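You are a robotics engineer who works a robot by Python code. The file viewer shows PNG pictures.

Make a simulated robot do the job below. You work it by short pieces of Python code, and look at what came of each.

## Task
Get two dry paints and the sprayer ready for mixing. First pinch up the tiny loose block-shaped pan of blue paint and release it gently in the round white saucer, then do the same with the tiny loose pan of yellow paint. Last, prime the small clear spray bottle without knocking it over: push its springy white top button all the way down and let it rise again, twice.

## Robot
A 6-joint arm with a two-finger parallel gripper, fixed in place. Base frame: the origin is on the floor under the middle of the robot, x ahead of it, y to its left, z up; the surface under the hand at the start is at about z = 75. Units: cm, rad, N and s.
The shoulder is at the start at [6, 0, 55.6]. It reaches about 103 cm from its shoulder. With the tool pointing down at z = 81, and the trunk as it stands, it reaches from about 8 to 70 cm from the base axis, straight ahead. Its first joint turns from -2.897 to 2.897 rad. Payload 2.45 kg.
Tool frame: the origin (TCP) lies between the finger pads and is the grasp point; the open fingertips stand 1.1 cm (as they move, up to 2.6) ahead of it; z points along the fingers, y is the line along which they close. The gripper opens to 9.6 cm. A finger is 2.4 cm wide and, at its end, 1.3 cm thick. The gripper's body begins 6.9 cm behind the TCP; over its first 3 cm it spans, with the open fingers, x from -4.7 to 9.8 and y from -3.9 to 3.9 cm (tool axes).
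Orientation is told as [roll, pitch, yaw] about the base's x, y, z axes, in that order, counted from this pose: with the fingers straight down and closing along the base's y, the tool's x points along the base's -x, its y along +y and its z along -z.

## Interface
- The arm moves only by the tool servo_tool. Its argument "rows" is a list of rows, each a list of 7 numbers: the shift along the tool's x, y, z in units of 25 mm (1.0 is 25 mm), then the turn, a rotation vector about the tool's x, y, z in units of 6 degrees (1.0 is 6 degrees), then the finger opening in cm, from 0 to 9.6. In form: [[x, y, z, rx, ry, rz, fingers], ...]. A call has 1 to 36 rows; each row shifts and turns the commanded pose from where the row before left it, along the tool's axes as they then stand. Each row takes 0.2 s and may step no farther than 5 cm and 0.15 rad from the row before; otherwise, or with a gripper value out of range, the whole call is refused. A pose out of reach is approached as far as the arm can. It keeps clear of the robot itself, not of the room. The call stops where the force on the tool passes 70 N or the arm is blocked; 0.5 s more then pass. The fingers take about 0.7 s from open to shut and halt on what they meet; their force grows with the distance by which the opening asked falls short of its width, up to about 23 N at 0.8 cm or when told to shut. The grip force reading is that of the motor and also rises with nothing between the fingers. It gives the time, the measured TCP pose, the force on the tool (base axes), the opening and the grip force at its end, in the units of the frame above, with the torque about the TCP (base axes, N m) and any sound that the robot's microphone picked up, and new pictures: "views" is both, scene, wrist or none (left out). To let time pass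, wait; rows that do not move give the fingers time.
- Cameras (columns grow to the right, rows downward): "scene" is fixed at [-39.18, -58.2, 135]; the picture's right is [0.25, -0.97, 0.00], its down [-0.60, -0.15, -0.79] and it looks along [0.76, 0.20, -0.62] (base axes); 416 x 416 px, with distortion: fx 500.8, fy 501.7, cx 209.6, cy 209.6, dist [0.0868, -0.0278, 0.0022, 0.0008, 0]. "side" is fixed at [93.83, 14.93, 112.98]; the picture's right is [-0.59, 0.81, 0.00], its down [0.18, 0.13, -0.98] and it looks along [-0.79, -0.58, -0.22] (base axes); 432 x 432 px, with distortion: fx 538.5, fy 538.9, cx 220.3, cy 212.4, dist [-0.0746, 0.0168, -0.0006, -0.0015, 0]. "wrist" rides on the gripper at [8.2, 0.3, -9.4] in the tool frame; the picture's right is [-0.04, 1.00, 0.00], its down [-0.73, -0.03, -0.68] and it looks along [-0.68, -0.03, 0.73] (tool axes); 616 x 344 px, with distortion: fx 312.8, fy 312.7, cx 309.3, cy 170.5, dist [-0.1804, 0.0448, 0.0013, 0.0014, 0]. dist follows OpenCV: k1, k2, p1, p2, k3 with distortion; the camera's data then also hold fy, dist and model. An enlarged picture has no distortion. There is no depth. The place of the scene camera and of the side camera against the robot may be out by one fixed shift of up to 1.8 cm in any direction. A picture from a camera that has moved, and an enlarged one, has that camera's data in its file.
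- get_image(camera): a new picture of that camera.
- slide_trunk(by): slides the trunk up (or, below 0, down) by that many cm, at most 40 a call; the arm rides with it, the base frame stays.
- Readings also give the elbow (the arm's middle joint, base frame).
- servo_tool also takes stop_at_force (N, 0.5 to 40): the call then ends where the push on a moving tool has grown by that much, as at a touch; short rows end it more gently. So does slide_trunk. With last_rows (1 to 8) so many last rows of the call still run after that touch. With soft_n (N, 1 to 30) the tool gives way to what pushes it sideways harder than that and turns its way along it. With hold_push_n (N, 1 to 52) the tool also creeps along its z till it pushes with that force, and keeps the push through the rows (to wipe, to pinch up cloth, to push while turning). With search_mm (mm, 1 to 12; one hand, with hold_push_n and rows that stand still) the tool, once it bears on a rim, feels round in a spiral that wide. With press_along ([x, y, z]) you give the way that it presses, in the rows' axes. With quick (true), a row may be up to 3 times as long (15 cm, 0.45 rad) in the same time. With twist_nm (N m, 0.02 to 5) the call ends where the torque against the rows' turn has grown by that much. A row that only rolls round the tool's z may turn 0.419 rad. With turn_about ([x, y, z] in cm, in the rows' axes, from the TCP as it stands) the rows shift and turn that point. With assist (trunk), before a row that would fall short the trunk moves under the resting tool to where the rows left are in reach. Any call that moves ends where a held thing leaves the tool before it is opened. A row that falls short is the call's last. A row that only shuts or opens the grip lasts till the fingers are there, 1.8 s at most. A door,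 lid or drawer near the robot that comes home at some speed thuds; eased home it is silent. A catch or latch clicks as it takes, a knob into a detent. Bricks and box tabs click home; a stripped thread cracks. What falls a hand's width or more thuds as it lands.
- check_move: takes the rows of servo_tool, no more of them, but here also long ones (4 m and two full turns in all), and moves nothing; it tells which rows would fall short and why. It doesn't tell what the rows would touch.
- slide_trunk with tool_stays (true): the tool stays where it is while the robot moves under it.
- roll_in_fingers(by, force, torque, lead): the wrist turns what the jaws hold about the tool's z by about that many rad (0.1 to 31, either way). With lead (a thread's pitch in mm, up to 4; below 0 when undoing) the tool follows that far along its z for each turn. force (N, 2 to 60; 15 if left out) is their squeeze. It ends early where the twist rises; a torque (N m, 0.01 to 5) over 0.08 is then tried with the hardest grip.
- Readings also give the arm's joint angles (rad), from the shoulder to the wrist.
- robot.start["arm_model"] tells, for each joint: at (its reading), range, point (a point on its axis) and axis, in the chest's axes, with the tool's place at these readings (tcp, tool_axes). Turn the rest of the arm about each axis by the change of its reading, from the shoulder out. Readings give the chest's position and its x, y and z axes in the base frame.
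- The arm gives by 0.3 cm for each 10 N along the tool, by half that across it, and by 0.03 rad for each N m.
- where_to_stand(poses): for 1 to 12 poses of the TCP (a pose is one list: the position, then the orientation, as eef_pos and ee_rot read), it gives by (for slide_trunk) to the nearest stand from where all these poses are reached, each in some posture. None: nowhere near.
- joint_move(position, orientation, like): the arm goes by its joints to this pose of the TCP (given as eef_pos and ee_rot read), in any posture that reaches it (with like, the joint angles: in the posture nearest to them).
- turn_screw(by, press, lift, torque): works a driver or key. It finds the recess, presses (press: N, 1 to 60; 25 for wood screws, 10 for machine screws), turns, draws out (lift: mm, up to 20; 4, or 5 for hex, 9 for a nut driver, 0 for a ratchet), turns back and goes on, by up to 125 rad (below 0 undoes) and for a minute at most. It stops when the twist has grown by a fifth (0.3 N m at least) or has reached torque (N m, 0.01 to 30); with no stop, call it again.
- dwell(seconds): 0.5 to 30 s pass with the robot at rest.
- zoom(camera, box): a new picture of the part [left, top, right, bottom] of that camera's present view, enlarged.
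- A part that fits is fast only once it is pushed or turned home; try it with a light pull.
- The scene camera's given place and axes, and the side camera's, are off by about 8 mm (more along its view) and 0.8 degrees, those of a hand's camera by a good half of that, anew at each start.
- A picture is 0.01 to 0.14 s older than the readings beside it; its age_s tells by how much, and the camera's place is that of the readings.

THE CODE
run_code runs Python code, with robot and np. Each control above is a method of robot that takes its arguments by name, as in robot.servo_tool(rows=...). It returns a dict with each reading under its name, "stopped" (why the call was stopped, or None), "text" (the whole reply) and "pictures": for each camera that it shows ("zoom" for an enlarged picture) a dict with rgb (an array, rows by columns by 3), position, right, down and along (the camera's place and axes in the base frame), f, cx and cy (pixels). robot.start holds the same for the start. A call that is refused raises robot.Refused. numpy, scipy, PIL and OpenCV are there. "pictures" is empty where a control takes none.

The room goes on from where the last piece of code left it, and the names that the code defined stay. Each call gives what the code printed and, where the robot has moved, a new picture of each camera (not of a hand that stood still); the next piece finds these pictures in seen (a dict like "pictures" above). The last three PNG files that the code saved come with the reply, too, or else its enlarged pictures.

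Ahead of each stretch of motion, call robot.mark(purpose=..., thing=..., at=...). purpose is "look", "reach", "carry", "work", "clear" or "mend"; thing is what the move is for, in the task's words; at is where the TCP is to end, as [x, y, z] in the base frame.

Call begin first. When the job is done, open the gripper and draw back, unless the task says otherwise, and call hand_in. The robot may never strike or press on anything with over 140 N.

Request:
begin()

```text
The code runs in /workdir/runs/start0.
t: 0.0
eef_pos: [16.11, -42.73, 92.94]
ee_rot: [-0.001, -0.001, -0.002]
contact_force: [0.6, -0.4, 0.0]
ft_torque: [0.03, -0.01, 0.0]
finger_gap: 9.6
finger_force: 0.1
joint angles: [1.337, 0.154, 0.0, 1.004, 0.0, 1.984, -1.335]
elbow: [8.43, -10.0, 95.99]
trunk travel left (down, up): [-9.1, 5.9]
chest position: [0.13, -0.07, 55.53]
chest axes: [[1.0, -0.0004, 0.0], [0.0004, 1.0, 0.0001], [0.0, -0.0001, 1.0]]
at 0 s; pictures: scene, wrist, side
```

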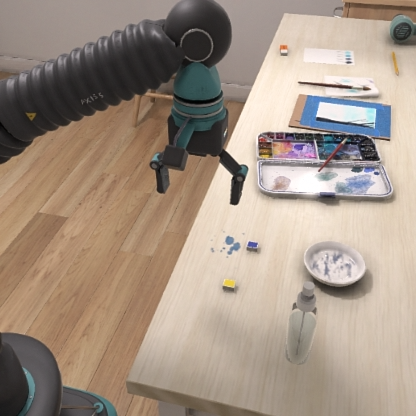

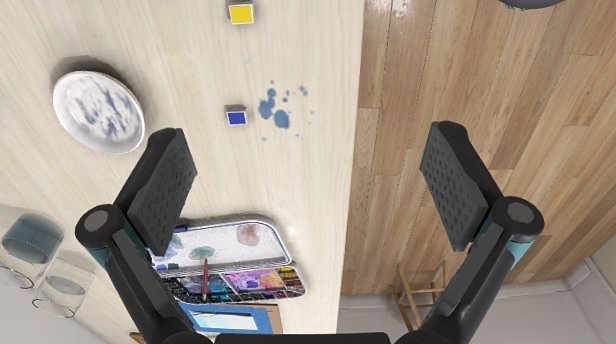

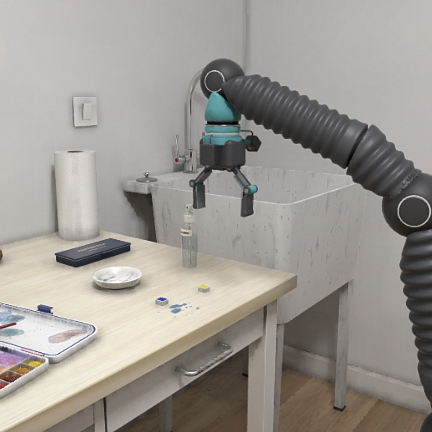

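```python
print(robot.start.keys())
for k,v in robot.start['pictures'].items():
    print(k,{a:(b if a!='rgb' else b.shape) for a,b in v.items()})
print(robot.start['arm_model'])
r=robot.zoom(camera='scene',box=[200,220,380,400])
r=robot.zoom(camera='side',box=[80,190,230,340])
r=robot.zoom(camera='wrist',box=[180,0,320,140])
print({a:(b if a!='rgb' else b.shape) for a,b in r['pictures']['zoom'].items()})
```

```text
dict_keys(['stopped', 'text', 't', 'eef_pos', 'ee_rot', 'contact_force', 'ft_torque', 'finger_gap', 'finger_force', 'joint angles', 'elbow', 'trunk travel left (down, up)', 'chest position', 'chest axes', 'pictures', 'arm_model'])
scene {'position': array([-39.18, -58.2 , 135.  ]), 'right': array([ 0.2508, -0.968 ,  0.    ]), 'down': array([-0.5979, -0.1549, -0.7864]), 'along': array([ 0.7613,  0.1973, -0.6177]), 'f': 500.8, 'cx': 209.6, 'cy': 209.6, 'fy': 501.7, 'dist': array([ 0.0868, -0.0278,  0.0022,  0.0008,  0.    ]), 'model': 'radial', 'age_s': 0.107, 'rgb': (416, 416, 3)}
wrist {'position': array([  7.97, -42.3 , 102.31]), 'right': array([ 4.190e-02,  9.991e-01, -3.000e-04]), 'down': array([ 0.7333, -0.0305,  0.6792]), 'along': array([ 0.6786, -0.0286, -0.7339]), 'f': 312.8, 'cx': 309.3, 'cy': 170.5, 'fy': 312.7, 'dist': array([-0.1804,  0.0448,  0.0013,  0.0014,  0.    ]), 'model': 'radial', 'age_s': 0.048, 'rgb': (344, 616, 3)}
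side {'position': array([ 93.83,  14.93, 112.98]), 'right': array([-0.5927,  0.8055,  0.    ]), 'down': array([ 0.1755,  0.1291, -0.976 ]), 'along': array([-0.7861, -0.5784, -0.2178]), 'f': 538.5, 'cx': 220.3, 'cy': 212.4, 'fy': 538.9, 'dist': array([-0.0746,  0.0168, -0.0006, -0.0015,  0.    ]), 'model': 'radial', 'age_s': 0.078, 'rgb': (432, 432, 3)}
{'at': [1.33727, 0.15376, 0.0, 1.00339, 0.00017, 1.98426, -1.33605], 'range': [[-2.86234, 2.86234], [-1.46608, 2.05949], [0.0, 0.0], [0.03491, 2.56563], [-2.86234, 2.86234], [-2.00713, 2.00713], [-3.00197, 3.00197]], 'point': [[6.0, 0.0, -17.49], [6.0, 0.01, 0.01], [6.44, -1.85, 12.34], [8.39, -10.04, 40.5], [10.62, -19.42, 49.11], [16.16, -42.68, 59.61], [16.16, -42.68, 52.61]], 'axis': [[0.0, -0.0001, -1.0], [0.9728, 0.2315, 0.0], [0.0, 0.0, 0.0], [0.9728, 0.2315, 0.0], [0.212, -0.8908, 0.402], [0.9728, 0.2316, 0.0002], [0.0002, -0.0001, -1.0]], 'slides': [False, False, False, False, False, False, False], 'tcp': [16.16, -42.68, 37.45], 'tool_axes': [[-1.0, 0.0011, -0.0002], [0.0011, 1.0, -0.0001], [0.0002, -0.0001, -1.0]]}
{'position': array([  7.97, -42.3 , 102.31]), 'right': array([ 4.190e-02,  9.991e-01, -3.000e-04]), 'down': array([ 0.7333, -0.0305,  0.6792]), 'along': array([ 0.6786, -0.0286, -0.7339]), 'f': 689.1, 'cx': 452.5, 'cy': 413.8, 'age_s': 0.048, 'rgb': (346, 616, 3)}
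at 0 s; pictures: 002_zoom.png, 003_zoom.png, 004_zoom.png
```

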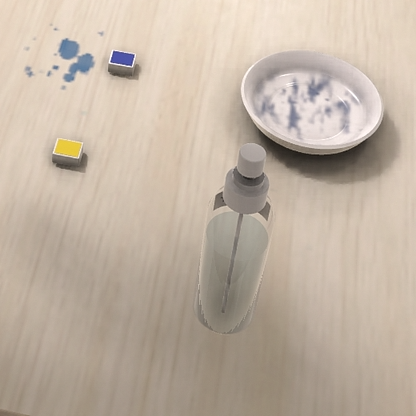

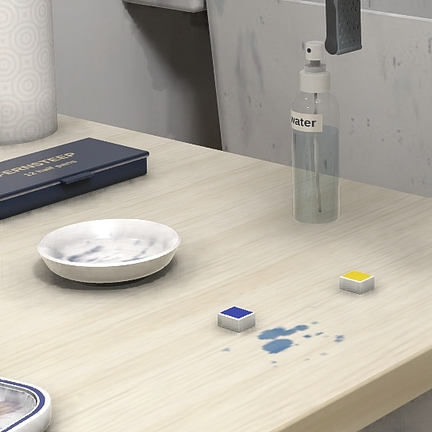

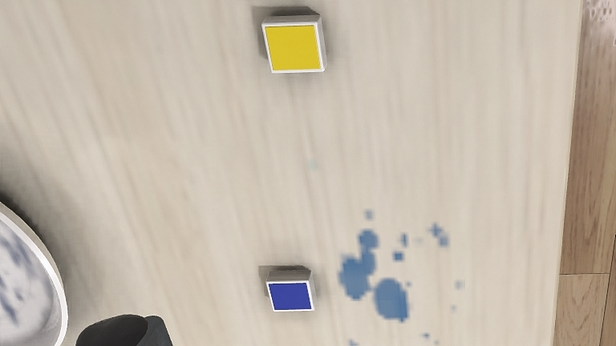

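```python
import cv2
from PIL import Image
from scipy.spatial.transform import Rotation as Rot
def ray(p,u,v):
    if 'dist' in p and p.get('dist') is not None:
        K=np.array([[p['f'],0,p['cx']],[0,p.get('fy',p['f']),p['cy']],[0,0,1]])
        x,y=cv2.undistortPoints(np.array([[[u,v]]],float),K,np.array(p['dist'],float))[0,0]
    else:
        x=(u-p['cx'])/p['f']; y=(v-p['cy'])/p.get('fy',p['f'])
    d=np.array(p['along'])+x*np.array(p['right'])+y*np.array(p['down'])
    return np.array(p['position'],float),d/np.linalg.norm(d)
def onz(p,u,v,z):
    o,d=ray(p,u,v); return o+d*(z-o[2])/d[2]
def proj(p,P):
    q=np.array(P,float)-p['position']
    c=np.array([q@p['right'],q@p['down'],q@p['along']])
    K=np.array([[p['f'],0,p['cx']],[0,p.get('fy',p['f']),p['cy']],[0,0,1]])
    D=np.array(p['dist'],float) if 'dist' in p else np.zeros(5)
    return cv2.projectPoints(c.reshape(1,3),np.zeros(3),np.zeros(3),K,D)[0].ravel()
def tri(rs):
    A=np.zeros((3,3));b=np.zeros(3)
    for o,d in rs:
        M=np.eye(3)-np.outer(d,d);A+=M;b+=M@o
    P=np.linalg.solve(A,b)
    return P,[float(np.linalg.norm(np.cross(P-o,d))) for o,d in rs]
def Z(cam,box):
    return robot.zoom(camera=cam,box=[float(b) for b in box])['pictures']['zoom']
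def colmask(rgb,c):
    a=rgb.astype(int);R,G,B=a[...,0],a[...,1],a[...,2]
    if c=='blue': return (B-R>45)&(B-G>45)
    else: return (R-B>95)&(G-B>75)
def blob(p,c,near=None):
    m=colmask(p['rgb'],c).astype(np.uint8)
    n,l,s,ce=cv2.connectedComponentsWithStats(m)
    if n<2: return None
    if near is None: i=1+np.argmax(s[1:,4])
    else:
        ii=[i for i in range(1,n) if s[i,4]>25]
        i=min(ii,key=lambda i:np.linalg.norm(ce[i]-near))
    return ce[i],(l==i)
S=robot.start['pictures']
zs={}
for c,boxes in {'blue':{'scene':[223,216,283,276],'side':[132,271,192,331],'wrist':[187,85,287,141]},'yellow':{'scene':[200,255,260,315],'side':[174,258,234,318],'wrist':[191,0,291,56]}}.items():
    rs=[]
    for cam,b in boxes.items():
        p=Z(cam,b); zs[c,cam]=p
        ce,m=blob(p,c)
        rs.append(ray(p,*ce))
        print(c,cam,ce,m.sum(),onz(p,*ce,76).round(2))
    print(tri(rs), tri(rs[:2]),tri(rs[1:]),tri([rs[0],rs[2]]))
for c in ['blue','yellow']:
    ims=[zs[c,cam]['rgb'] for cam in ['scene','side','wrist']]
    H=max(i.shape[0] for i in ims)
    Image.fromarray(np.hstack([np.pad(i,((0,H-i.shape[0]),(0,0),(0,0))) for i in ims])).save(f'{c}.png')
```

```text
blue scene [204.77091377 197.02960103] 2331 [ 25.9  -49.09  76.  ]
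blue side [214.18321786 201.2986913 ] 1299 [ 25.51 -48.69  76.  ]
blue wrist [316.4387695  209.95319399] 6794 [ 24.82 -50.32  76.  ]
(array([ 24.97376286, -49.56203289,  76.13603513]), [0.6502439965897453, 0.5622329141174917, 0.7576956652531178]) (array([ 25.58217665, -48.92880355,  76.0751809 ]), [0.2499342438918329, 0.24993424389184904]) (array([ 24.67885981, -50.00119936,  75.67403146]), [0.46645191689883614, 0.466451916898837]) (array([ 23.14098875, -49.51001737,  78.55337938]), [0.04613823882242473, 0.04613823882242549])
yellow scene [202.07070376 194.53060556] 3055 [ 15.92 -47.16  76.  ]
yellow side [214.27305936 203.61826484] 1095 [ 15.68 -46.58  76.  ]
yellow wrist [316.92558901 102.36068407] 10993 [ 14.68 -48.16  76.  ]
(array([ 14.9911986 , -47.51628117,  76.12399659]), [0.6471240673806352, 0.5955352920045369, 0.7040673091820205]) (array([ 15.67168499, -46.94093952,  76.0189787 ]), [0.29784239680486224, 0.2978423968048644]) (array([ 14.57569219, -47.92028219,  75.50677139]), [0.3947418809173874, 0.39474188091738976]) (array([ 14.1013017 , -47.61792992,  78.0327549 ]), [0.09945293811643871, 0.09945293811642489])
at 0 s; pictures: blue.png, yellow.png
```

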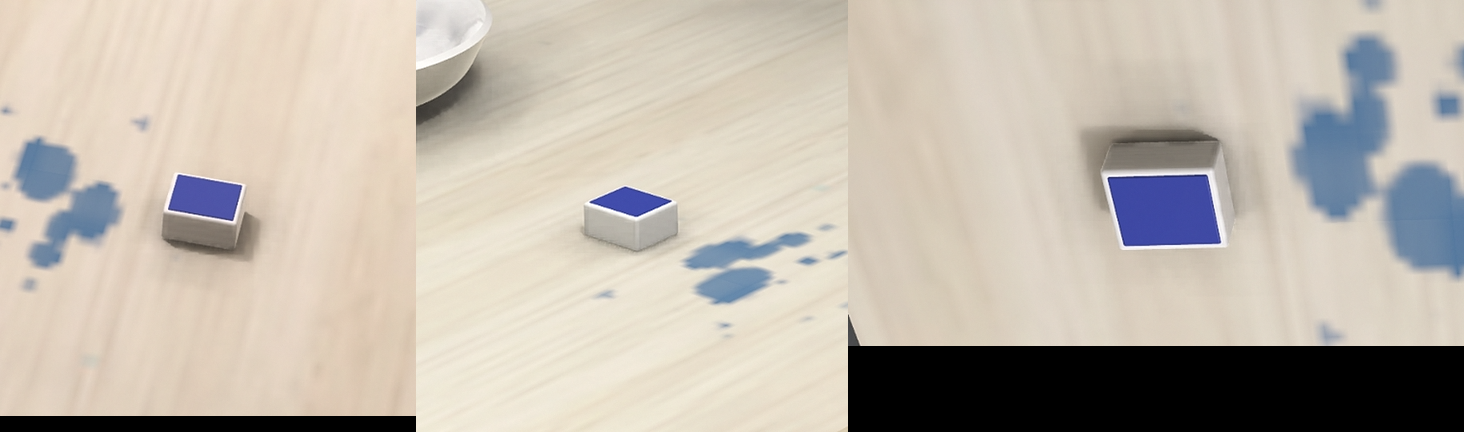

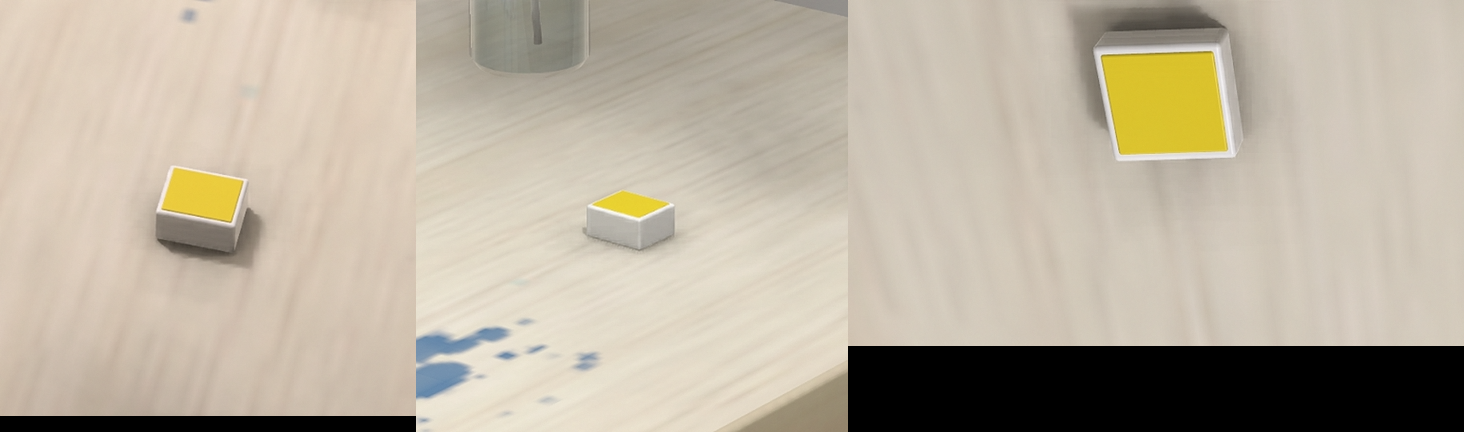

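```python
def quad(p,c,near=None):
    ce,m=blob(p,c,near)
    cn=max(cv2.findContours(m.astype(np.uint8),cv2.RETR_EXTERNAL,cv2.CHAIN_APPROX_NONE)[0],key=len)
    for e in np.arange(0.01,0.1,0.005):
        ap=cv2.approxPolyDP(cn,e*cv2.arcLength(cn,True),True)
        if len(ap)==4: break
    ap=ap[:,0].astype(float); pts=cn[:,0].astype(float)
    L=[]
    for i in range(4):
        a,b=ap[i],ap[(i+1)%4];d=(b-a);l=np.linalg.norm(d);d/=l;n=np.array([-d[1],d[0]])
        t=(pts-a)@d/l;s=(pts-a)@n
        q=pts[(t>.15)&(t<.85)&(abs(s)<4)]
        mu=q.mean(0);v=np.linalg.svd(q-mu)[2][1]
        if (mu-ce)@v<0:v=-v
        L.append((v,v@mu+0.45))
    return np.array([np.linalg.solve(np.array([L[i-1][0],L[i][0]]),[L[i-1][1],L[i][1]]) for i in range(4)])
Q={}
for k,p in zs.items():
    q=quad(p,k[0]);Q[k]=q
    W=np.array([onz(p,*u,76) for u in q])
    e=np.roll(W,-1,0)-W
    print(k,W.mean(0).round(2),np.linalg.norm(e,axis=1).round(2),np.degrees(np.arctan2(e[:,1],e[:,0])).round(1))
def save(name,ps):
    ims=[p['rgb'] if isinstance(p,dict) else p for p in ps]
    H=max(i.shape[0] for i in ims)
    Image.fromarray(np.hstack([np.pad(i,((0,H-i.shape[0]),(0,0),(0,0))) for i in ims])).save(name)
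g1=Z('scene',[140,110,260,230]);g2=Z('side',[175,130,275,230])
for p in (g1,g2):
    print([proj(p,np.array([16.11,-42.73+s,92.94-1.1])).round(1) for s in (-4.8,4.8)])
save('g.png',[g1,g2])
b1=Z('scene',[255,275,350,370]);b2=Z('side',[152,198,228,274])
save('b.png',[b1,b2])
s1=Z('scene',[295,225,375,305]);s2=Z('side',[82,242,154,314]);s3=Z('wrist',[10,60,190,160])
save('s.png',[s1,s2,s3])
```

```text
('blue', 'scene') [ 25.91 -49.09  76.  ] [1.34 1.64 1.34 1.64] [-179.6  -90.3    0.5   90. ]
('blue', 'side') [ 25.51 -48.69  76.  ] [1.67 1.36 1.69 1.37] [ 89.4 178.6 -90.9  -0.8]
('blue', 'wrist') [ 24.83 -50.32  76.  ] [1.7  1.39 1.7  1.37] [-91.   -0.6  89.7 179.3]
('yellow', 'scene') [ 15.93 -47.16  76.  ] [1.35 1.66 1.36 1.65] [-179.8  -90.2    0.6   89.9]
('yellow', 'side') [ 15.68 -46.58  76.  ] [1.69 1.38 1.68 1.38] [ 89.1 179.  -90.7  -1.6]
('yellow', 'wrist') [ 14.7  -48.16  76.  ] [1.7  1.39 1.69 1.39] [-90.7  -0.7  89.4 179.1]
[array([328. , 325.9]), array([103.6, 290.8])]
[array([ 98.8, 331.3]), array([279.6, 359.8])]
at 0 s; pictures: g.png, b.png, s.png
```

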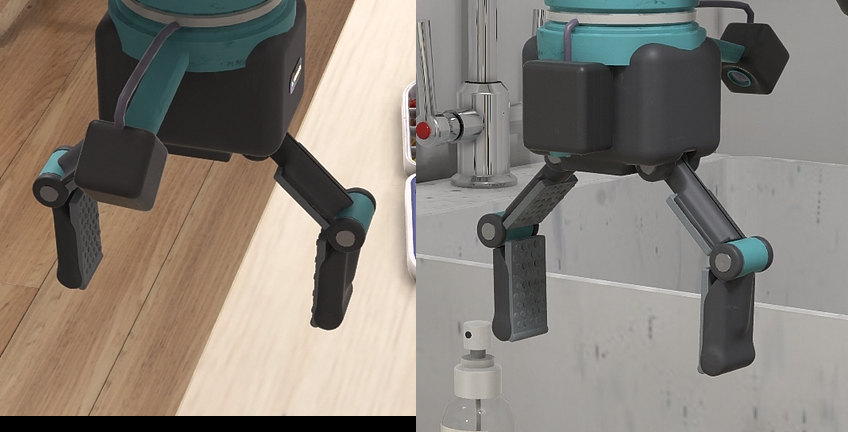

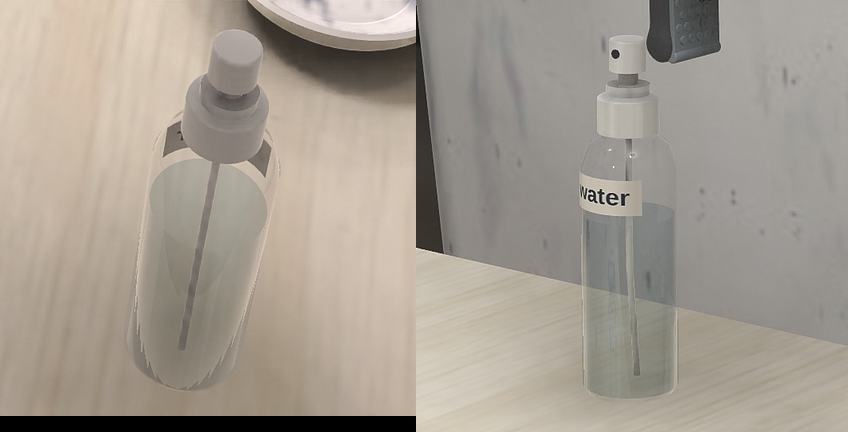

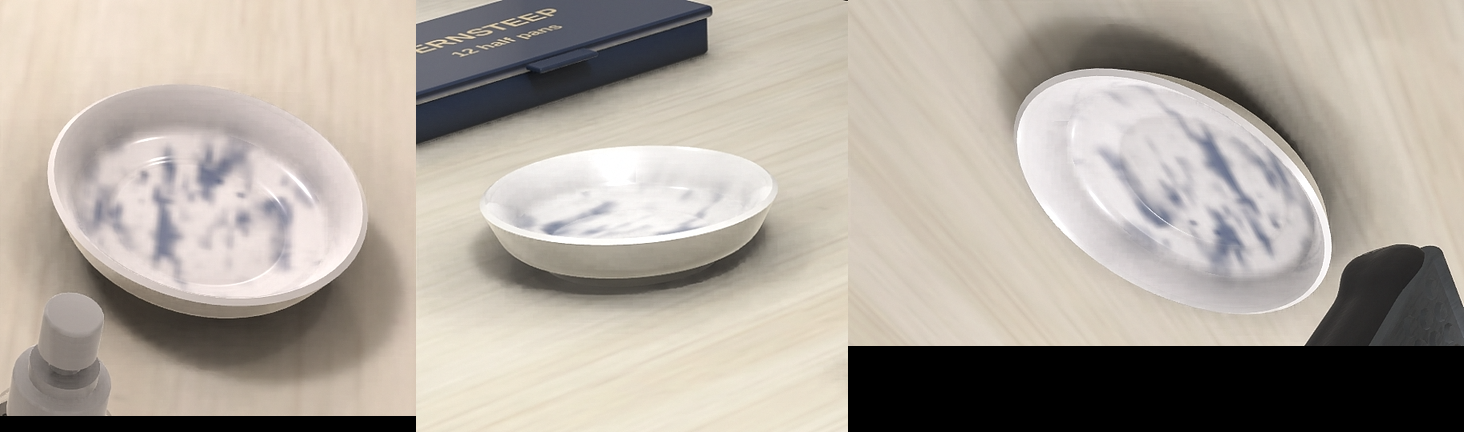

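```python
from scipy.optimize import least_squares
print('button top',tri([ray(b1,237,47),ray(b2,627-416,39)]))
print('bottle bottom side',onz(b2,631-416,387,75))
rim1=[(48,170),(60,132),(100,98),(170,84),(240,94),(310,129),(355,175),(368,215),(350,262),(300,295),(230,305),(150,288),(85,245),(57,205)]
rim2=[(480-416,205),(500-416,178),(560-416,155),(640-416,146),(720-416,153),(765-416,170),(778-416,188),(750-416,215),(680-416,237),(600-416,245),(530-416,238),(490-416,220)]
rim3=[(1015-848,130),(1030-848,92),(1090-848,68),(1170-848,80),(1250-848,128),(1310-848,190),(1332-848,250),(1315-848,295),(1260-848,314),(1180-848,296),(1100-848,250),(1040-848,190)]
def circ(p,pts,z):
    W=np.array([onz(p,*u,z) for u in pts])[:,:2]
    r=least_squares(lambda x:np.linalg.norm(W-x[:2],axis=1)-x[2],[*W.mean(0),3])
    return r.x.round(2),np.std(r.fun).round(3)
for z in (76.5,77,77.5,78):
    print(z,circ(s1,rim1,z),circ(s2,rim2,z),circ(s3,rim3,z))
w1=Z('wrist',[40,110,320,267]);w2=Z('wrist',[330,105,610,262])
for p,s in ((w1,-4.8),(w2,4.8)):
    print([proj(p,np.array([16.11+dx,-42.73+s,92.94-1.1])).round(1) for dx in (-1.2,0,1.2)])
save('w.png',[w1,w2])
```

```text
button top (array([  5.41759257, -58.9588658 ,  89.16480615]), [0.35718715986832417, 0.3571871598683236])
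bottle bottom side [  5.2914067 -58.6855552  75.       ]
76.5 (array([ 24.66, -63.06,   5.  ]), np.float64(0.06)) (array([ 21.8 , -64.39,   5.09]), np.float64(0.079)) (array([ 23.03, -65.08,   5.12]), np.float64(0.176))
77 (array([ 24.12, -63.02,   4.95]), np.float64(0.059)) (array([ 22.78, -63.31,   5.02]), np.float64(0.078)) (array([ 22.73, -64.64,   5.02]), np.float64(0.172))
77.5 (array([ 23.57, -62.98,   4.91]), np.float64(0.059)) (array([ 23.77, -62.22,   4.95]), np.float64(0.077)) (array([ 22.44, -64.2 ,   4.92]), np.float64(0.169))
78 (array([ 23.03, -62.94,   4.87]), np.float64(0.058)) (array([ 24.76, -61.13,   4.88]), np.float64(0.076)) (array([ 22.15, -63.76,   4.82]), np.float64(0.166))
[array([365.2,  46.9]), array([381.5,  90.8]), array([395.9, 129.7])]
[array([179. ,  45.6]), array([167.7,  90.2]), array([157.7, 129.7])]
at 0 s; pictures: w.png
```

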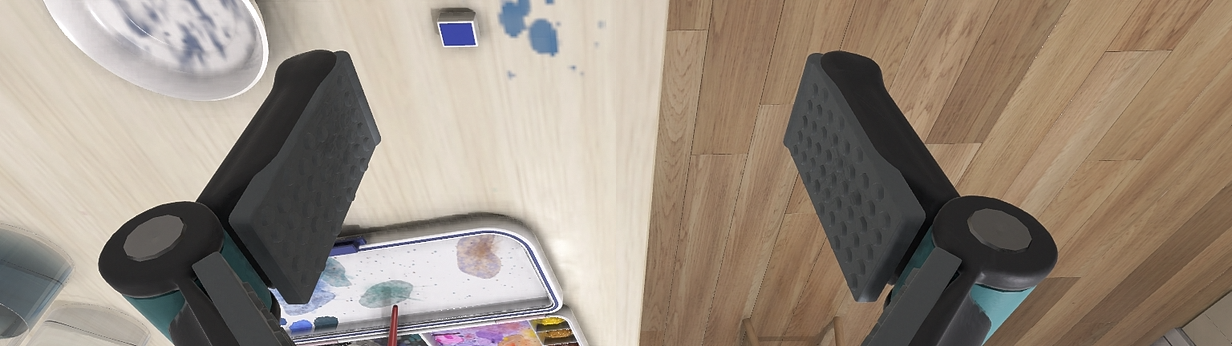

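```python
R0=np.diag([-1.,1.,-1.])
def Rof(rpy): return Rot.from_euler('xyz',rpy).as_matrix()@R0
st={'r':robot.start}
def show(r):
    st['r']=r
    print({k:(np.round(r[k],3).tolist() if not isinstance(r[k],(str,type(None))) else r[k]) for k in ('t','stopped','eef_pos','ee_rot','contact_force','ft_torque','finger_gap','finger_force') if k in r})
    for l in r['text'].split('\n'):
        if 'sound' in l.lower() or 'mean' in l.lower(): print(l)
def mkrows(way,gap,n,rpy=(0,0,0),gap0=None,ease=True,p0=None,r0=None,gapfrac=0.7):
    p=np.array(st['r']['eef_pos'] if p0 is None else p0,float);Rc=Rof(st['r']['ee_rot'] if r0 is None else r0)
    pts=np.array([p]+[np.array(w,float) for w in way])
    # Bezier curve through the control points, by arc length
    from math import comb
    k=len(pts)-1;t=np.linspace(0,1,400)
    C=sum(comb(k,i)*((1-t)**(k-i)*t**i)[:,None]*pts[i] for i in range(k+1))
    L=np.r_[0,np.cumsum(np.linalg.norm(np.diff(C,axis=0),axis=1))]+1e-9*t
    Rs=Rc.copy();rv=Rot.from_matrix(Rs.T@Rof(rpy)).as_rotvec()
    rows=[]
    for i in range(1,n+1):
        u=i/n;s=(0.5-0.5*np.cos(np.pi*u)) if ease else u
        q=np.array([np.interp(s*L[-1],L,C[:,j]) for j in range(3)])
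        Rn=Rs@Rot.from_rotvec(rv*s).as_matrix()
        g=gap if gap0 is None else gap0+(gap-gap0)*min(1,u/gapfrac)
        rows.append([*(Rc.T@(q-p)/2.5),*(np.degrees(Rot.from_matrix(Rc.T@Rn).as_rotvec())/6),g])
        p=q;Rc=Rn
    return [[float(x) for x in r] for r in rows]
print(robot.where_to_stand(poses=[[25,-50,77.7,0,0,0],[24.5,-63.5,78.3,0,0,0],[24.5,-63.5,84,0,0,0],[15,-47.8,77.7,0,0,0],[5,-59.5,94,0,0,0],[5,-59.5,90,0,0,0]])['text'])
tgt=[24.9,-50.0,82.0]
rows=mkrows([[24.5,-49.7,88],tgt],4.0,11,gap0=9.6)
print(robot.check_move(rows=rows)['text'])
robot.mark(purpose='reach',thing='pan of blue paint',at=[24.9,-50.0,77.7])
r=robot.servo_tool(rows=rows,views='both');show(r)
```

```text
by: None
every row is in reach
{'t': 2.7, 'stopped': None, 'eef_pos': [24.99, -49.92, 82.14], 'ee_rot': [0.001, -0.003, -0.002], 'contact_force': [-0.4, -0.9, 0.5], 'ft_torque': [0.01, 0.03, -0.02], 'finger_gap': 4.04, 'finger_force': 0.1}
at 3 s; pictures: scene, wrist, side
```

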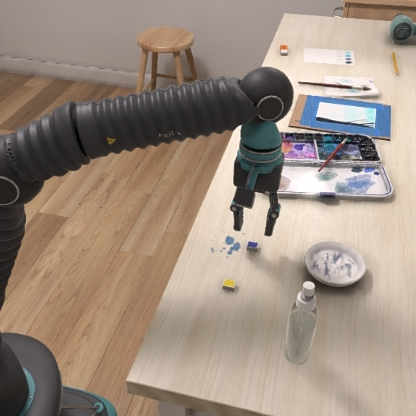

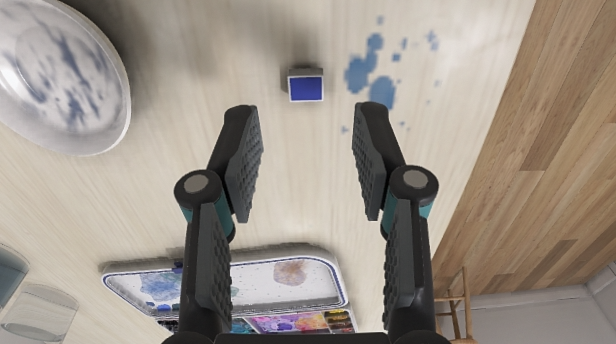

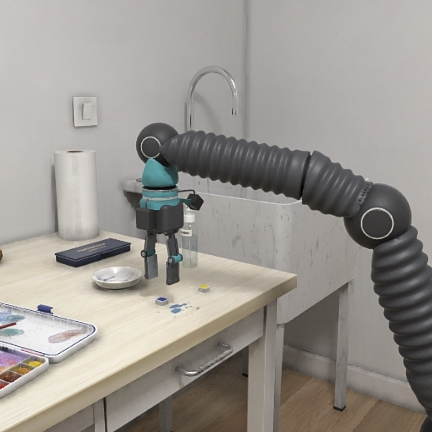

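```python
print(r['text'])
for P in [[25,-50,77.7],[24.5,-63.5,78.3],[24.5,-63.5,82],[24.5,-63.5,84],[22,-63.5,78.3],[22,-63.5,84],[15,-47.8,77.7],[5,-59.5,94],[5,-59.5,92],[5,-59.5,90]]:
    print(P,robot.where_to_stand(poses=[P+[0,0,0]])['text'],'|',robot.check_move(rows=mkrows([P],4,1))['text'])
pw=Z('wrist',[206,50,406,162]);ps=Z('scene',[215,185,295,265]);pd=Z('side',[127,242,197,312])
save('a.png',[pw,ps,pd])
q=quad(pw,'blue',near=proj(pw,[24.9,-50.2,76]))
print(q,Q['blue','wrist'])
W=np.array([onz(pw,*u,76) for u in q]);e=np.roll(W,-1,0)-W
print(W.mean(0),np.linalg.norm(e,axis=1))
def ctr(q):
    h=lambda a:np.r_[a,1]
    x=np.cross(np.cross(h(q[0]),h(q[2])),np.cross(h(q[1]),h(q[3])));return x[:2]/x[2]
print(tri([ray(pw,*ctr(q)),ray(zs['blue','wrist'],*ctr(Q['blue','wrist']))]))
T=np.array(r['eef_pos'])
for p in (pw,ps,pd):
    print([[proj(p,T+[dx,s,-2.4]).round(1).tolist() for dx in (-1.2,1.2)] for s in (-2.02,2.02)])
obs2=dict(pw=pw,ps=ps,pd=pd,r=r)
```

```text
t: 2.7
eef_pos: [24.99, -49.92, 82.14]
ee_rot: [0.001, -0.003, -0.002]
contact_force: [-0.4, -0.9, 0.5]
ft_torque: [0.01, 0.03, -0.02]
finger_gap: 4.04
finger_force: 0.1
joint angles: [1.211, 0.302, 0.0, 1.107, 0.003, 1.735, -1.21]
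elbow: [11.59, -14.76, 94.33]
joints allow a turn about the tool's z of: [4.189, -1.745]
trunk travel left (down, up): [-9.1, 5.9]
chest position: [0.13, -0.07, 55.53]
chest axes: [[1.0, 0.0, 0.0], [0.0, 1.0, 0.0001], [0.0, -0.0001, 1.0]]
[25, -50, 77.7] by: 0.0 | every row is in reach
[24.5, -63.5, 78.3] by: None | every row is in reach
[24.5, -63.5, 82] by: None | would fall short: row 1 (row 1: joint 5 at its end (1 is at the shoulder); short by 2.5 cm and 0.0 rad; the last pose is in reach with the trunk moved by 5.0 cm; with assist the robot looks for a place from which the rows are in reach)
[24.5, -63.5, 84] by: None | would fall short: row 1 (row 1: joint 5 at its end (1 is at the shoulder); short by 4.2 cm and 0.0 rad; the last pose is in reach with the trunk moved by 5.0 cm; with assist the robot looks for a place from which the rows are in reach)
[22, -63.5, 78.3] by: None | every row is in reach
[22, -63.5, 84] by: None | would fall short: row 1 (row 1: joint 5 at its end (1 is at the shoulder); short by 3.7 cm and 0.0 rad; the last pose is in reach with the trunk moved by 5.0 cm; with assist the robot looks for a place from which the rows are in reach)
[15, -47.8, 77.7] by: 0.0 | every row is in reach
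[5, -59.5, 94] by: None | would fall short: row 1 (row 1: joint 5 at its end (1 is at the shoulder); short by 11.2 cm and 0.0 rad; no clear posture reaches the last pose from here; with assist the robot looks for a place from which the rows are in reach)
[5, -59.5, 92] by: None | would fall short: row 1 (row 1: joint 5 at its end (1 is at the shoulder); short by 8.9 cm and 0.0 rad; no clear posture reaches the last pose from here; it does with the tool turned by [-0.524, 0.0, 0.0] rad about the base axes; with assist the robot looks for a place from which the rows are in reach)
[5, -59.5, 90] by: None | would fall short: row 1 (row 1: joint 5 at its end (1 is at the shoulder); short by 6.5 cm and 0.0 rad; the last pose is in reach with the trunk moved by 5.0 cm; with assist the robot looks for a place from which the rows are in reach)
[[354.15402092  94.68571784]
 [260.48183841  96.02545882]
 [265.57993967 164.3512732 ]
 [356.07887801 161.78065977]] [[358.94342152 174.93240796]
 [258.76021249 176.99407941]
 [275.80810737 245.89043816]
 [372.64658865 242.8719467 ]]
[ 24.82185282 -50.09433203  76.        ] [1.70057981 1.39927027 1.73689106 1.3717277 ]
(array([ 24.3658656 , -50.0720464 ,  76.78353356]), [0.029539277373487015, 0.029539277373486144])
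[[[181.3, 193.8], [201.8, 317.8]], [[452.3, 183.8], [443.8, 309.6]]]
[[[276.9, 279.5], [288.8, 232.2]], [[152.6, 258.6], [167.1, 212.2]]]
[[[170.8, 195.3], [115.6, 216.5]], [[270.3, 221.7], [215.7, 244.0]]]
at 3 s; pictures: scene, wrist, side, a.png
```

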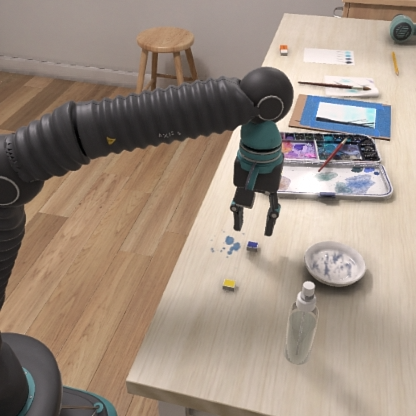

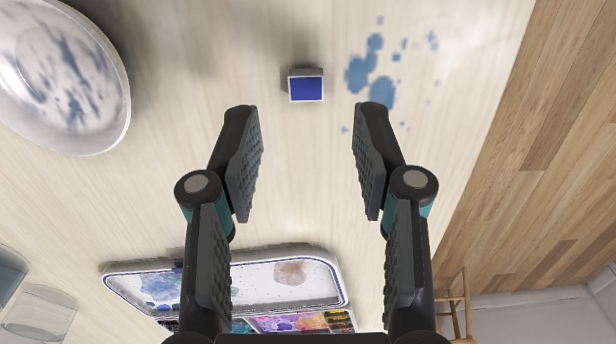

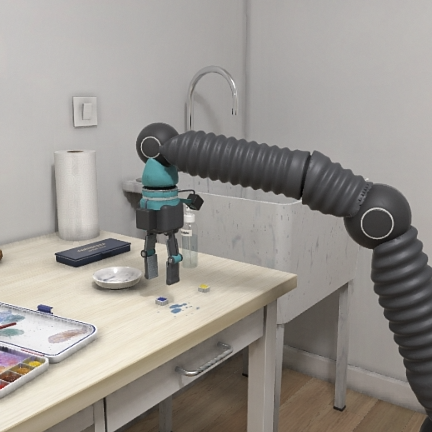

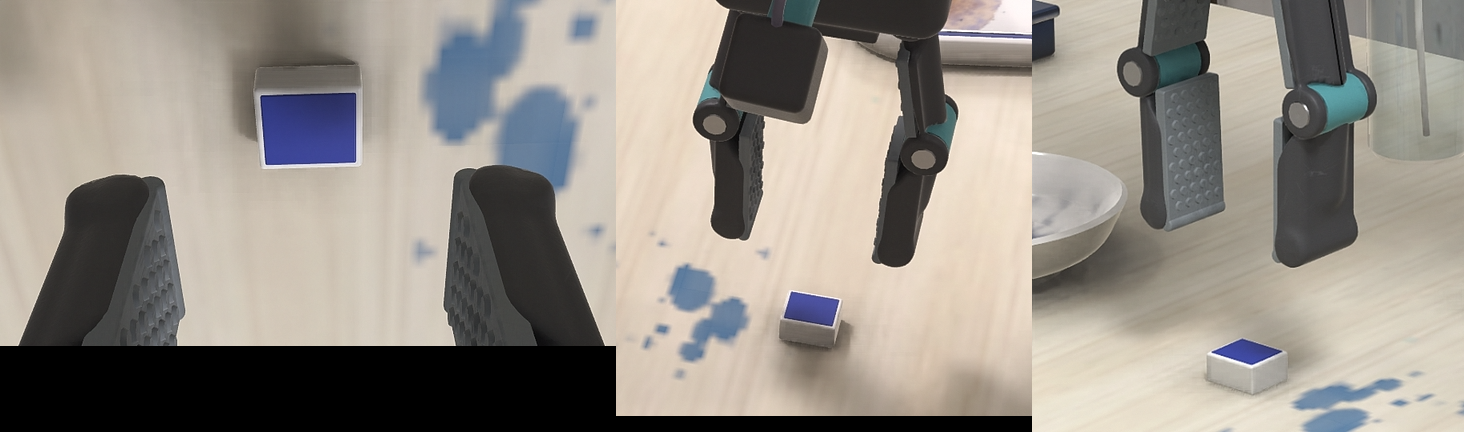

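```python
print(tri([ray(ps,215.5,326),ray(pd,191.5,335)]))
# small bundle fit: per-camera shift+turn, finger features, scene points
def toolpose(r): return np.array(r['eef_pos']),Rof(r['ee_rot'])
def corr(p,cam,x,r=None):
    i={'scene':0,'side':6,'wrist':12}[cam];dt=x[i:i+3];dr=x[i+3:i+6]
    if cam=='wrist':
        Rt=toolpose(r)[1];dt=Rt@dt;dr=Rt@dr
    Rm=Rot.from_rotvec(dr).as_matrix();o=dict(p)
    o['position']=p['position']+dt
    for k in('right','down','along'):o[k]=Rm@p[k]
    return o
r1=robot.start;r2=obs2['r'];W2=seen['wrist']
# unknown points
pts={'blue':[24.9,-50,76],'yellow':[14.8,-47.9,76],'btn':[5,-59.5,89.2],
     'cap1':[1.3,5.6,-3.6],'cap2':[1.3,2.8,-2.2],'tip1':[1.1,4.85,1.1],'tip2':[1.1,2.1,2.5]}
O=[] # cam,p,r,name,signs,uv,sigma
for c in('blue','yellow'):
    for cam in('scene','side','wrist'):O.append((cam,zs[c,cam],r1,c,None,ctr(Q[c,cam]),1.5 if cam!='wrist' else 4))
O+=[('wrist',pw,r2,'blue',None,ctr(q),3),('scene',b1,r1,'btn',None,(237,47),2),('side',b2,r1,'btn',None,(211,39),2)]
O+=[('scene',g1,r1,'cap1',(1,1),(47,189),1.5),('scene',g1,r1,'cap1',(1,-1),(344,239),1.5),
    ('side',g2,r1,'cap1',(-1,-1),(487-416,231),1.5),('side',g2,r1,'cap1',(-1,1),(722-416,262),1.5),
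    ('wrist',w1,r1,'cap1',(1,-1),(155,237),3),('wrist',w2,r1,'cap1',(1,1),(999-616,230),3),
    ('scene',ps,r2,'cap2',(1,1),(714-616,123),1.5),('scene',ps,r2,'cap2',(1,-1),(924-616,159),1.5),
    ('side',pd,r2,'cap2',(-1,-1),(1132-1032,74),1.5),('side',pd,r2,'cap2',(-1,1),(1298-1032,115),1.5),
    ('wrist',W2,r2,'cap2',(1,-1),(196,184),1.5),('wrist',W2,r2,'cap2',(1,1),(415,178.5),1.5),
    ('wrist',pw,r2,'tip2',(1,-1),(162,179),5),('wrist',pw,r2,'tip2',(1,1),(457,170),5),
    ('side',pd,r2,'tip2',(1,-1),(191,211),2.5),('side',pd,r2,'tip2',(-1,-1),(137,231),2.5),('side',pd,r2,'tip2',(-1,1),(243,261),2.5),
    ('scene',ps,r2,'tip2',(1,-1),(258,263),2.5),('scene',ps,r2,'tip2',(1,1),(132,239),2.5),
    ('wrist',w1,r1,'tip1',(1,-1),(348,53),4),('wrist',w2,r1,'tip1',(1,1),(809-616,55),4),
    ('side',g2,r1,'tip1',(1,-1),(547-416,333),2.5),('side',g2,r1,'tip1',(-1,-1),(514-416,341),2.5)]
def solve():
    names=list(pts)
    def res(x):
        P={n:x[18+3*i:21+3*i] for i,n in enumerate(names)};e=[]
        for cam,p,r,n,sg,uv,s in O:
            X=P[n]
            if sg is not None:
                T,Rt=toolpose(r);X=T+Rt@(X*[sg[0],sg[1],1])
            e+=list((proj(corr(p,cam,x,r),X)-uv)/s)
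        e+=list(x[0:3]/.9)+list(x[3:6]/.01)+list(x[6:9]/.9)+list(x[9:12]/.01)+list(x[12:15]/.3)+list(x[15:18]/.006)
        e.append((P['tip1'][2]-1.07)/.05)
        e.append(((P['tip1']-P['cap1'])[2]-(P['tip2']-P['cap2'])[2])/.03)
        return np.array(e)
    s=least_squares(res,np.r_[np.zeros(18),np.concatenate([pts[n] for n in names])])
    sd=np.sqrt(np.diag(np.linalg.inv(s.jac.T@s.jac)))
    print('rms',np.sqrt(np.mean(s.fun**2)),'max',abs(s.fun).max(),s.x[:18].round(3))
    for i,n in enumerate(names):print(n,s.x[18+3*i:21+3*i].round(2),sd[18+3*i:21+3*i].round(2))
    return s.x
X=solve()
for z in (77,77.25,77.5,77.75):
    print(z,circ(corr(s1,'scene',X),rim1,z),circ(corr(s2,'side',X),rim2,z),circ(corr(s3,'wrist',X,r1),rim3,z))
```

```text
(array([ 25.13376926, -49.93594038,  76.09609536]), [0.023094072933795826, 0.02309407293378809])
rms 0.6369168945529555 max 1.9718216958107635 [-0.682 -0.444  0.467 -0.01   0.005  0.002 -0.097  0.265  0.151 -0.003
  0.     0.009 -0.386  0.016  0.592 -0.001 -0.004 -0.005]
blue [ 25.09 -50.    75.86] [0.05 0.04 0.1 ]
yellow [ 15.11 -48.01  75.85] [0.07 0.05 0.09]
btn [  5.06 -60.02  89.17] [0.15 0.12 0.12]
cap1 [ 1.22  6.12 -3.69] [0.08 0.05 0.07]
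cap2 [ 1.36  3.37 -2.14] [0.06 0.03 0.09]
tip1 [1.03 4.87 1.06] [0.08 0.06 0.05]
tip2 [1.19 2.12 2.61] [0.05 0.03 0.08]
77 (array([ 23.34, -63.92,   4.96]), np.float64(0.045)) (array([ 22.65, -64.66,   5.09]), np.float64(0.091)) (array([ 23.02, -64.04,   4.91]), np.float64(0.168))
77.25 (array([ 23.07, -63.9 ,   4.94]), np.float64(0.045)) (array([ 23.14, -64.11,   5.06]), np.float64(0.091)) (array([ 22.87, -63.82,   4.87]), np.float64(0.166))
77.5 (array([ 22.8 , -63.88,   4.92]), np.float64(0.045)) (array([ 23.63, -63.56,   5.02]), np.float64(0.09)) (array([ 22.72, -63.6 ,   4.82]), np.float64(0.165))
77.75 (array([ 22.53, -63.85,   4.9 ]), np.float64(0.044)) (array([ 24.13, -63.01,   4.98]), np.float64(0.089)) (array([ 22.57, -63.38,   4.77]), np.float64(0.163))
at 3 s; pictures: none, as the robot has not moved
```

```python
tgt=[25.08,-50.0,77.8]
robot.mark(purpose='reach',thing='pan of blue paint',at=tgt)
r=robot.servo_tool(rows=mkrows([tgt],3.0,9,gap0=4.0),stop_at_force=4,views='both');show(r)
def look(P,name='a.png',wbox=[206,70,406,182],h=35):
    a=proj(S['scene'],P);b=proj(S['side'],P)
    o=[Z('wrist',wbox),Z('scene',[a[0]-h,a[1]-h,a[0]+h,a[1]+h]),Z('side',[b[0]-h,b[1]-h,b[0]+h,b[1]+h])]
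    save(name,o);return o
L3=look([25.5,-49,77.5]);r3=r
```

```text
{'t': 5.2, 'stopped': None, 'eef_pos': [25.08, -50.03, 77.7], 'ee_rot': [0.001, 0.009, -0.002], 'contact_force': [-0.1, 0.0, 1.2], 'ft_torque': [0.0, -0.01, 0.02], 'finger_gap': 3.05, 'finger_force': 0.0}
at 5 s; pictures: scene, wrist, side, a.png
```

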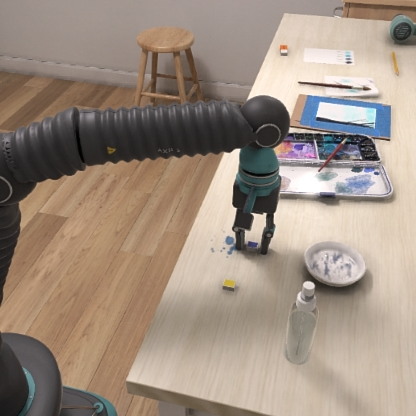

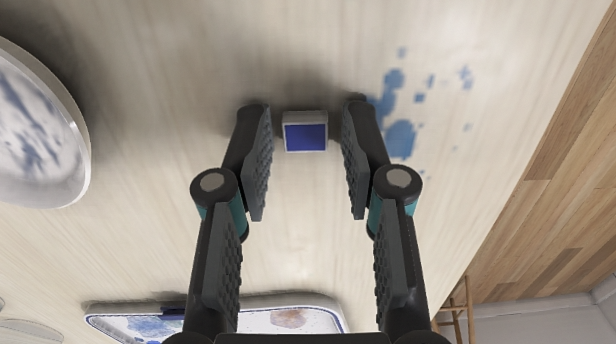

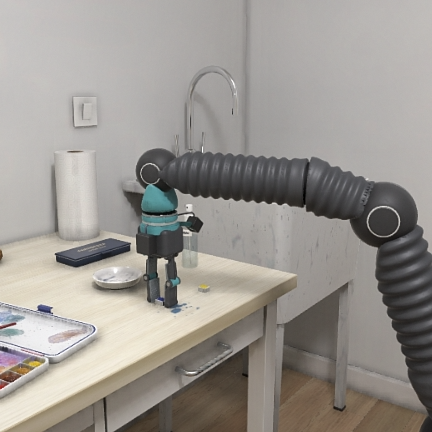

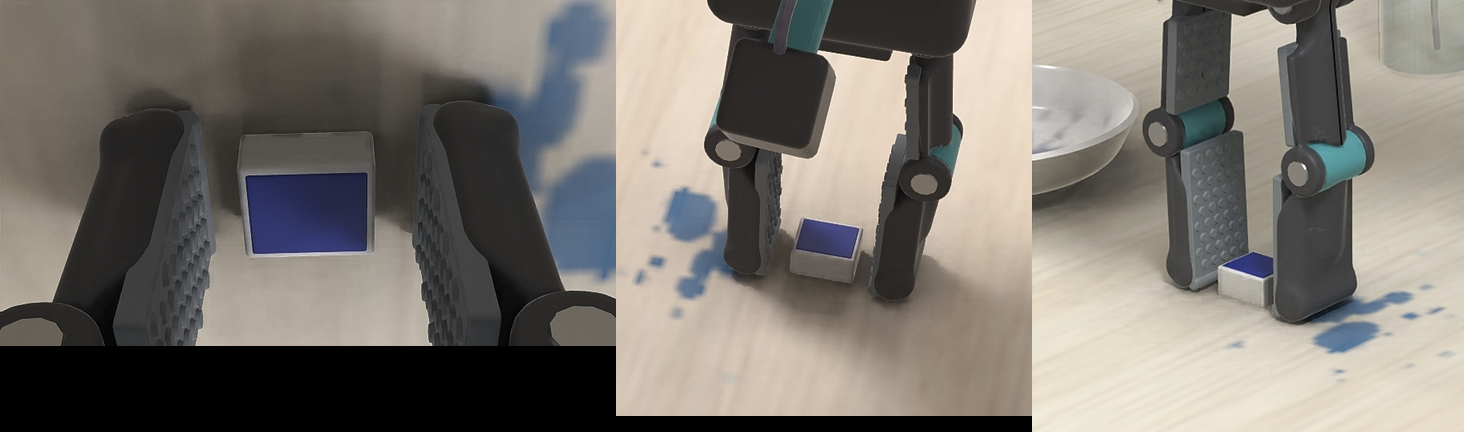

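```python
sw=Z('wrist',[0,20,340,220])
robot.mark(purpose='reach',thing='pan of blue paint',at=r['eef_pos'])
r=robot.servo_tool(rows=[[0,0,0,0,0,0,1.25]]);show(r)
if 1.45<r['finger_gap']<2.2:
    robot.mark(purpose='carry',thing='pan of blue paint',at=[24.4,-63.9,78.4])
    r=robot.slide_trunk(by=5.5);show(r);print(r['text'])
L4=look(np.array(r['eef_pos'])+[0.5,1,-1]);r4=r
```

```text
{'t': 6.6, 'stopped': None, 'eef_pos': [25.08, -50.05, 77.68], 'ee_rot': [0.002, 0.009, -0.002], 'contact_force': [0.3, -0.2, 0.1], 'ft_torque': [-0.02, 0.02, 0.0], 'finger_gap': 1.93, 'finger_force': 13.8}
mean force: [0.2, 0.31, 0.16]
{'t': 7.9, 'stopped': None, 'eef_pos': [25.0, -49.78, 83.09], 'ee_rot': [0.002, 0.009, -0.002], 'contact_force': [-0.1, -0.3, -0.6], 'ft_torque': [-0.01, 0.0, -0.01], 'finger_gap': 1.93, 'finger_force': 13.3}
t: 7.9
eef_pos: [25.0, -49.78, 83.09]
ee_rot: [0.002, 0.009, -0.002]
contact_force: [-0.1, -0.3, -0.6]
ft_torque: [-0.01, 0.0, -0.01]
finger_gap: 1.93
finger_force: 13.3
joint angles: [1.206, 0.278, 0.0, 1.255, -0.005, 1.613, -1.204]
elbow: [11.76, -14.47, 99.9]
trunk travel left (down, up): [-14.6, 0.4]
chest position: [-0.08, 0.01, 60.96]
chest axes: [[1.0, 0.0, 0.0], [0.0, 1.0, 0.0002], [0.0, -0.0002, 1.0]]
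at 8 s; pictures: scene, wrist, side, a.png
```

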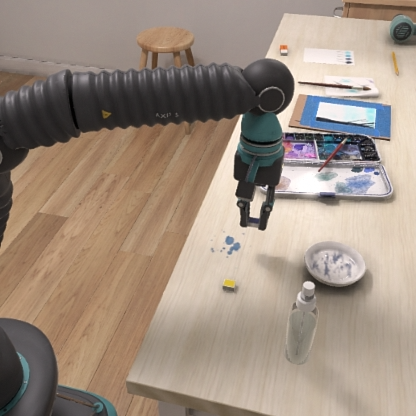

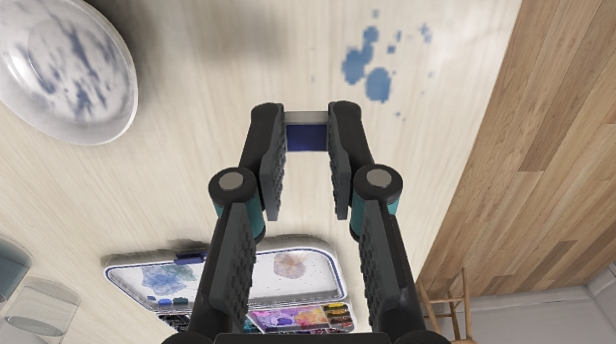

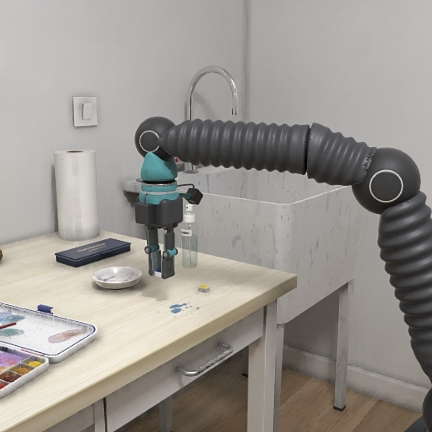

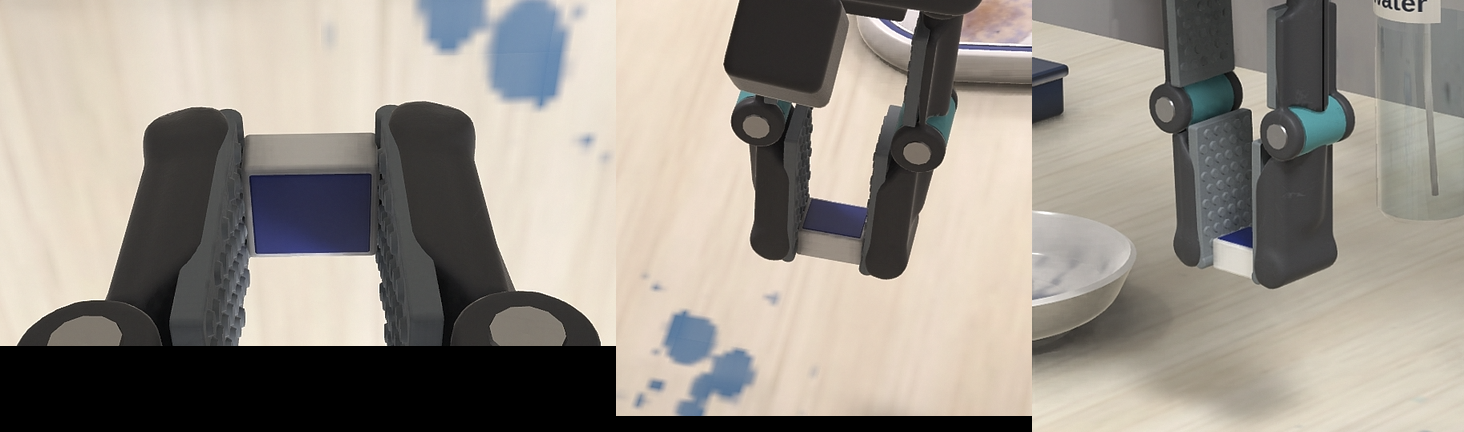

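```python
tgt=[24.3,-63.9,79.8]
rows=mkrows([[24.4,-63.5,83.6],tgt],1.25,12)
c=robot.check_move(rows=rows)['text'];print(c)
if 'every' in c:
    robot.mark(purpose='carry',thing='pan of blue paint',at=[24.3,-63.9,78.4])
    r=robot.servo_tool(rows=rows,views='both');show(r)
L5=look([23.8,-62.8,77.5],wbox=[130,0,490,202],h=42);r5=r
```

```text
every row is in reach
{'t': 10.5, 'stopped': None, 'eef_pos': [24.42, -64.02, 79.83], 'ee_rot': [0.0, -0.003, 0.007], 'contact_force': [0.4, -0.6, -0.2], 'ft_torque': [0.02, -0.01, -0.01], 'finger_gap': 1.93, 'finger_force': 14.0}
at 11 s; pictures: scene, wrist, side, a.png
```

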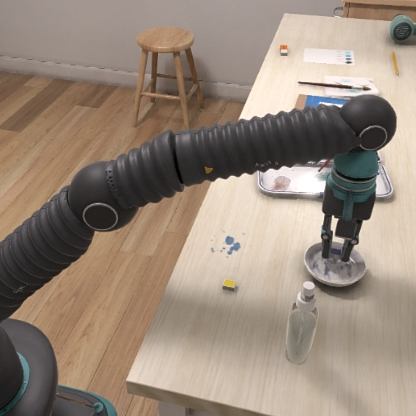

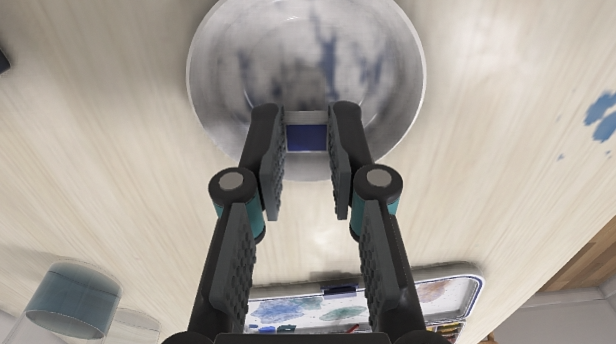

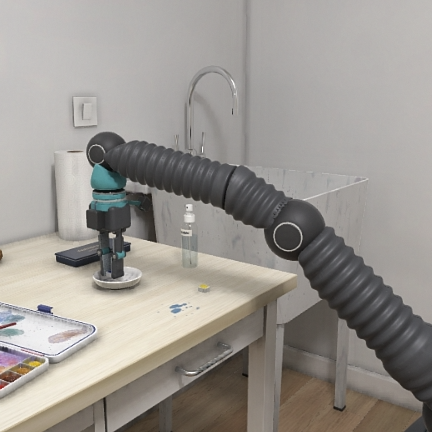

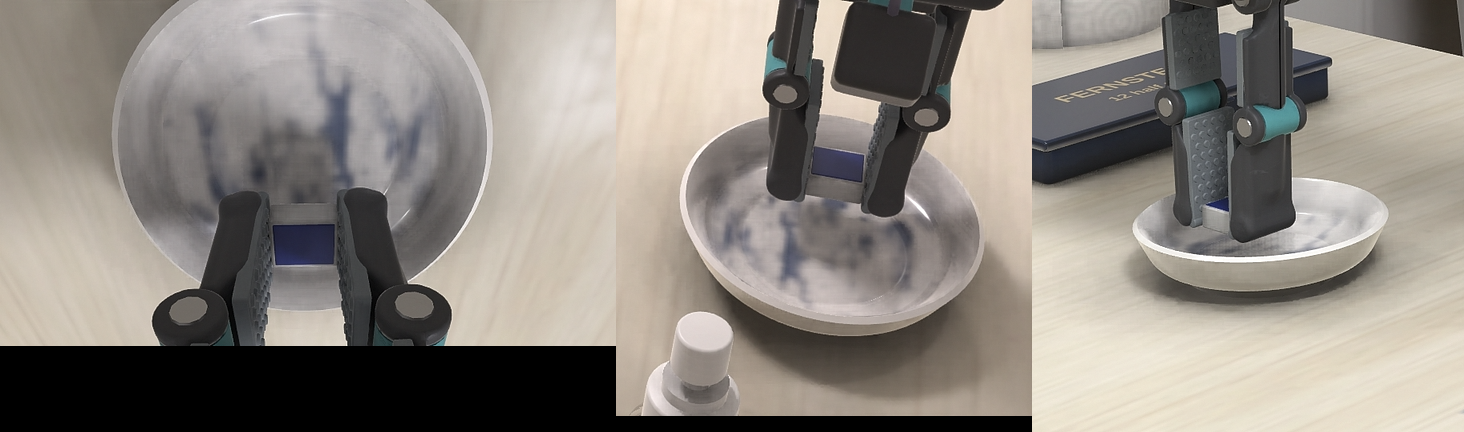

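```python
rim5=[(112,135),(122,70),(170,0),(130,215),(185,277),(305,310),(425,270),(475,207),(493,130),(480,62),(436,2)]
for z in(77,77.25):print(circ(corr(L5[0],'wrist',X,r5),rim5,z))
tgt=[24.3,-63.95,77.9]
robot.mark(purpose='carry',thing='pan of blue paint',at=[24.3,-63.95,78.3])
r=robot.servo_tool(rows=mkrows([tgt],1.25,14,ease=False),stop_at_force=2,views='both');show(r)
L6=look([23.8,-62.8,77.5],h=42);r6=r
```

```text
(array([ 23.02, -63.96,   5.11]), np.float64(0.053))
(array([ 22.88, -63.96,   5.  ]), np.float64(0.052))
{'t': 13.6, 'stopped': "stopped in row 13: the force on the tool changed by as much as was asked; the commanded pose now lies on the row's line, as far along as the tool got", 'eef_pos': [24.36, -63.93, 78.33], 'ee_rot': [0.001, -0.006, 0.0], 'contact_force': [0.4, -0.7, 0.5], 'ft_torque': [-0.01, 0.0, 0.0], 'finger_gap': 1.93, 'finger_force': 13.3}
at 14 s; pictures: scene, wrist, side, a.png
```

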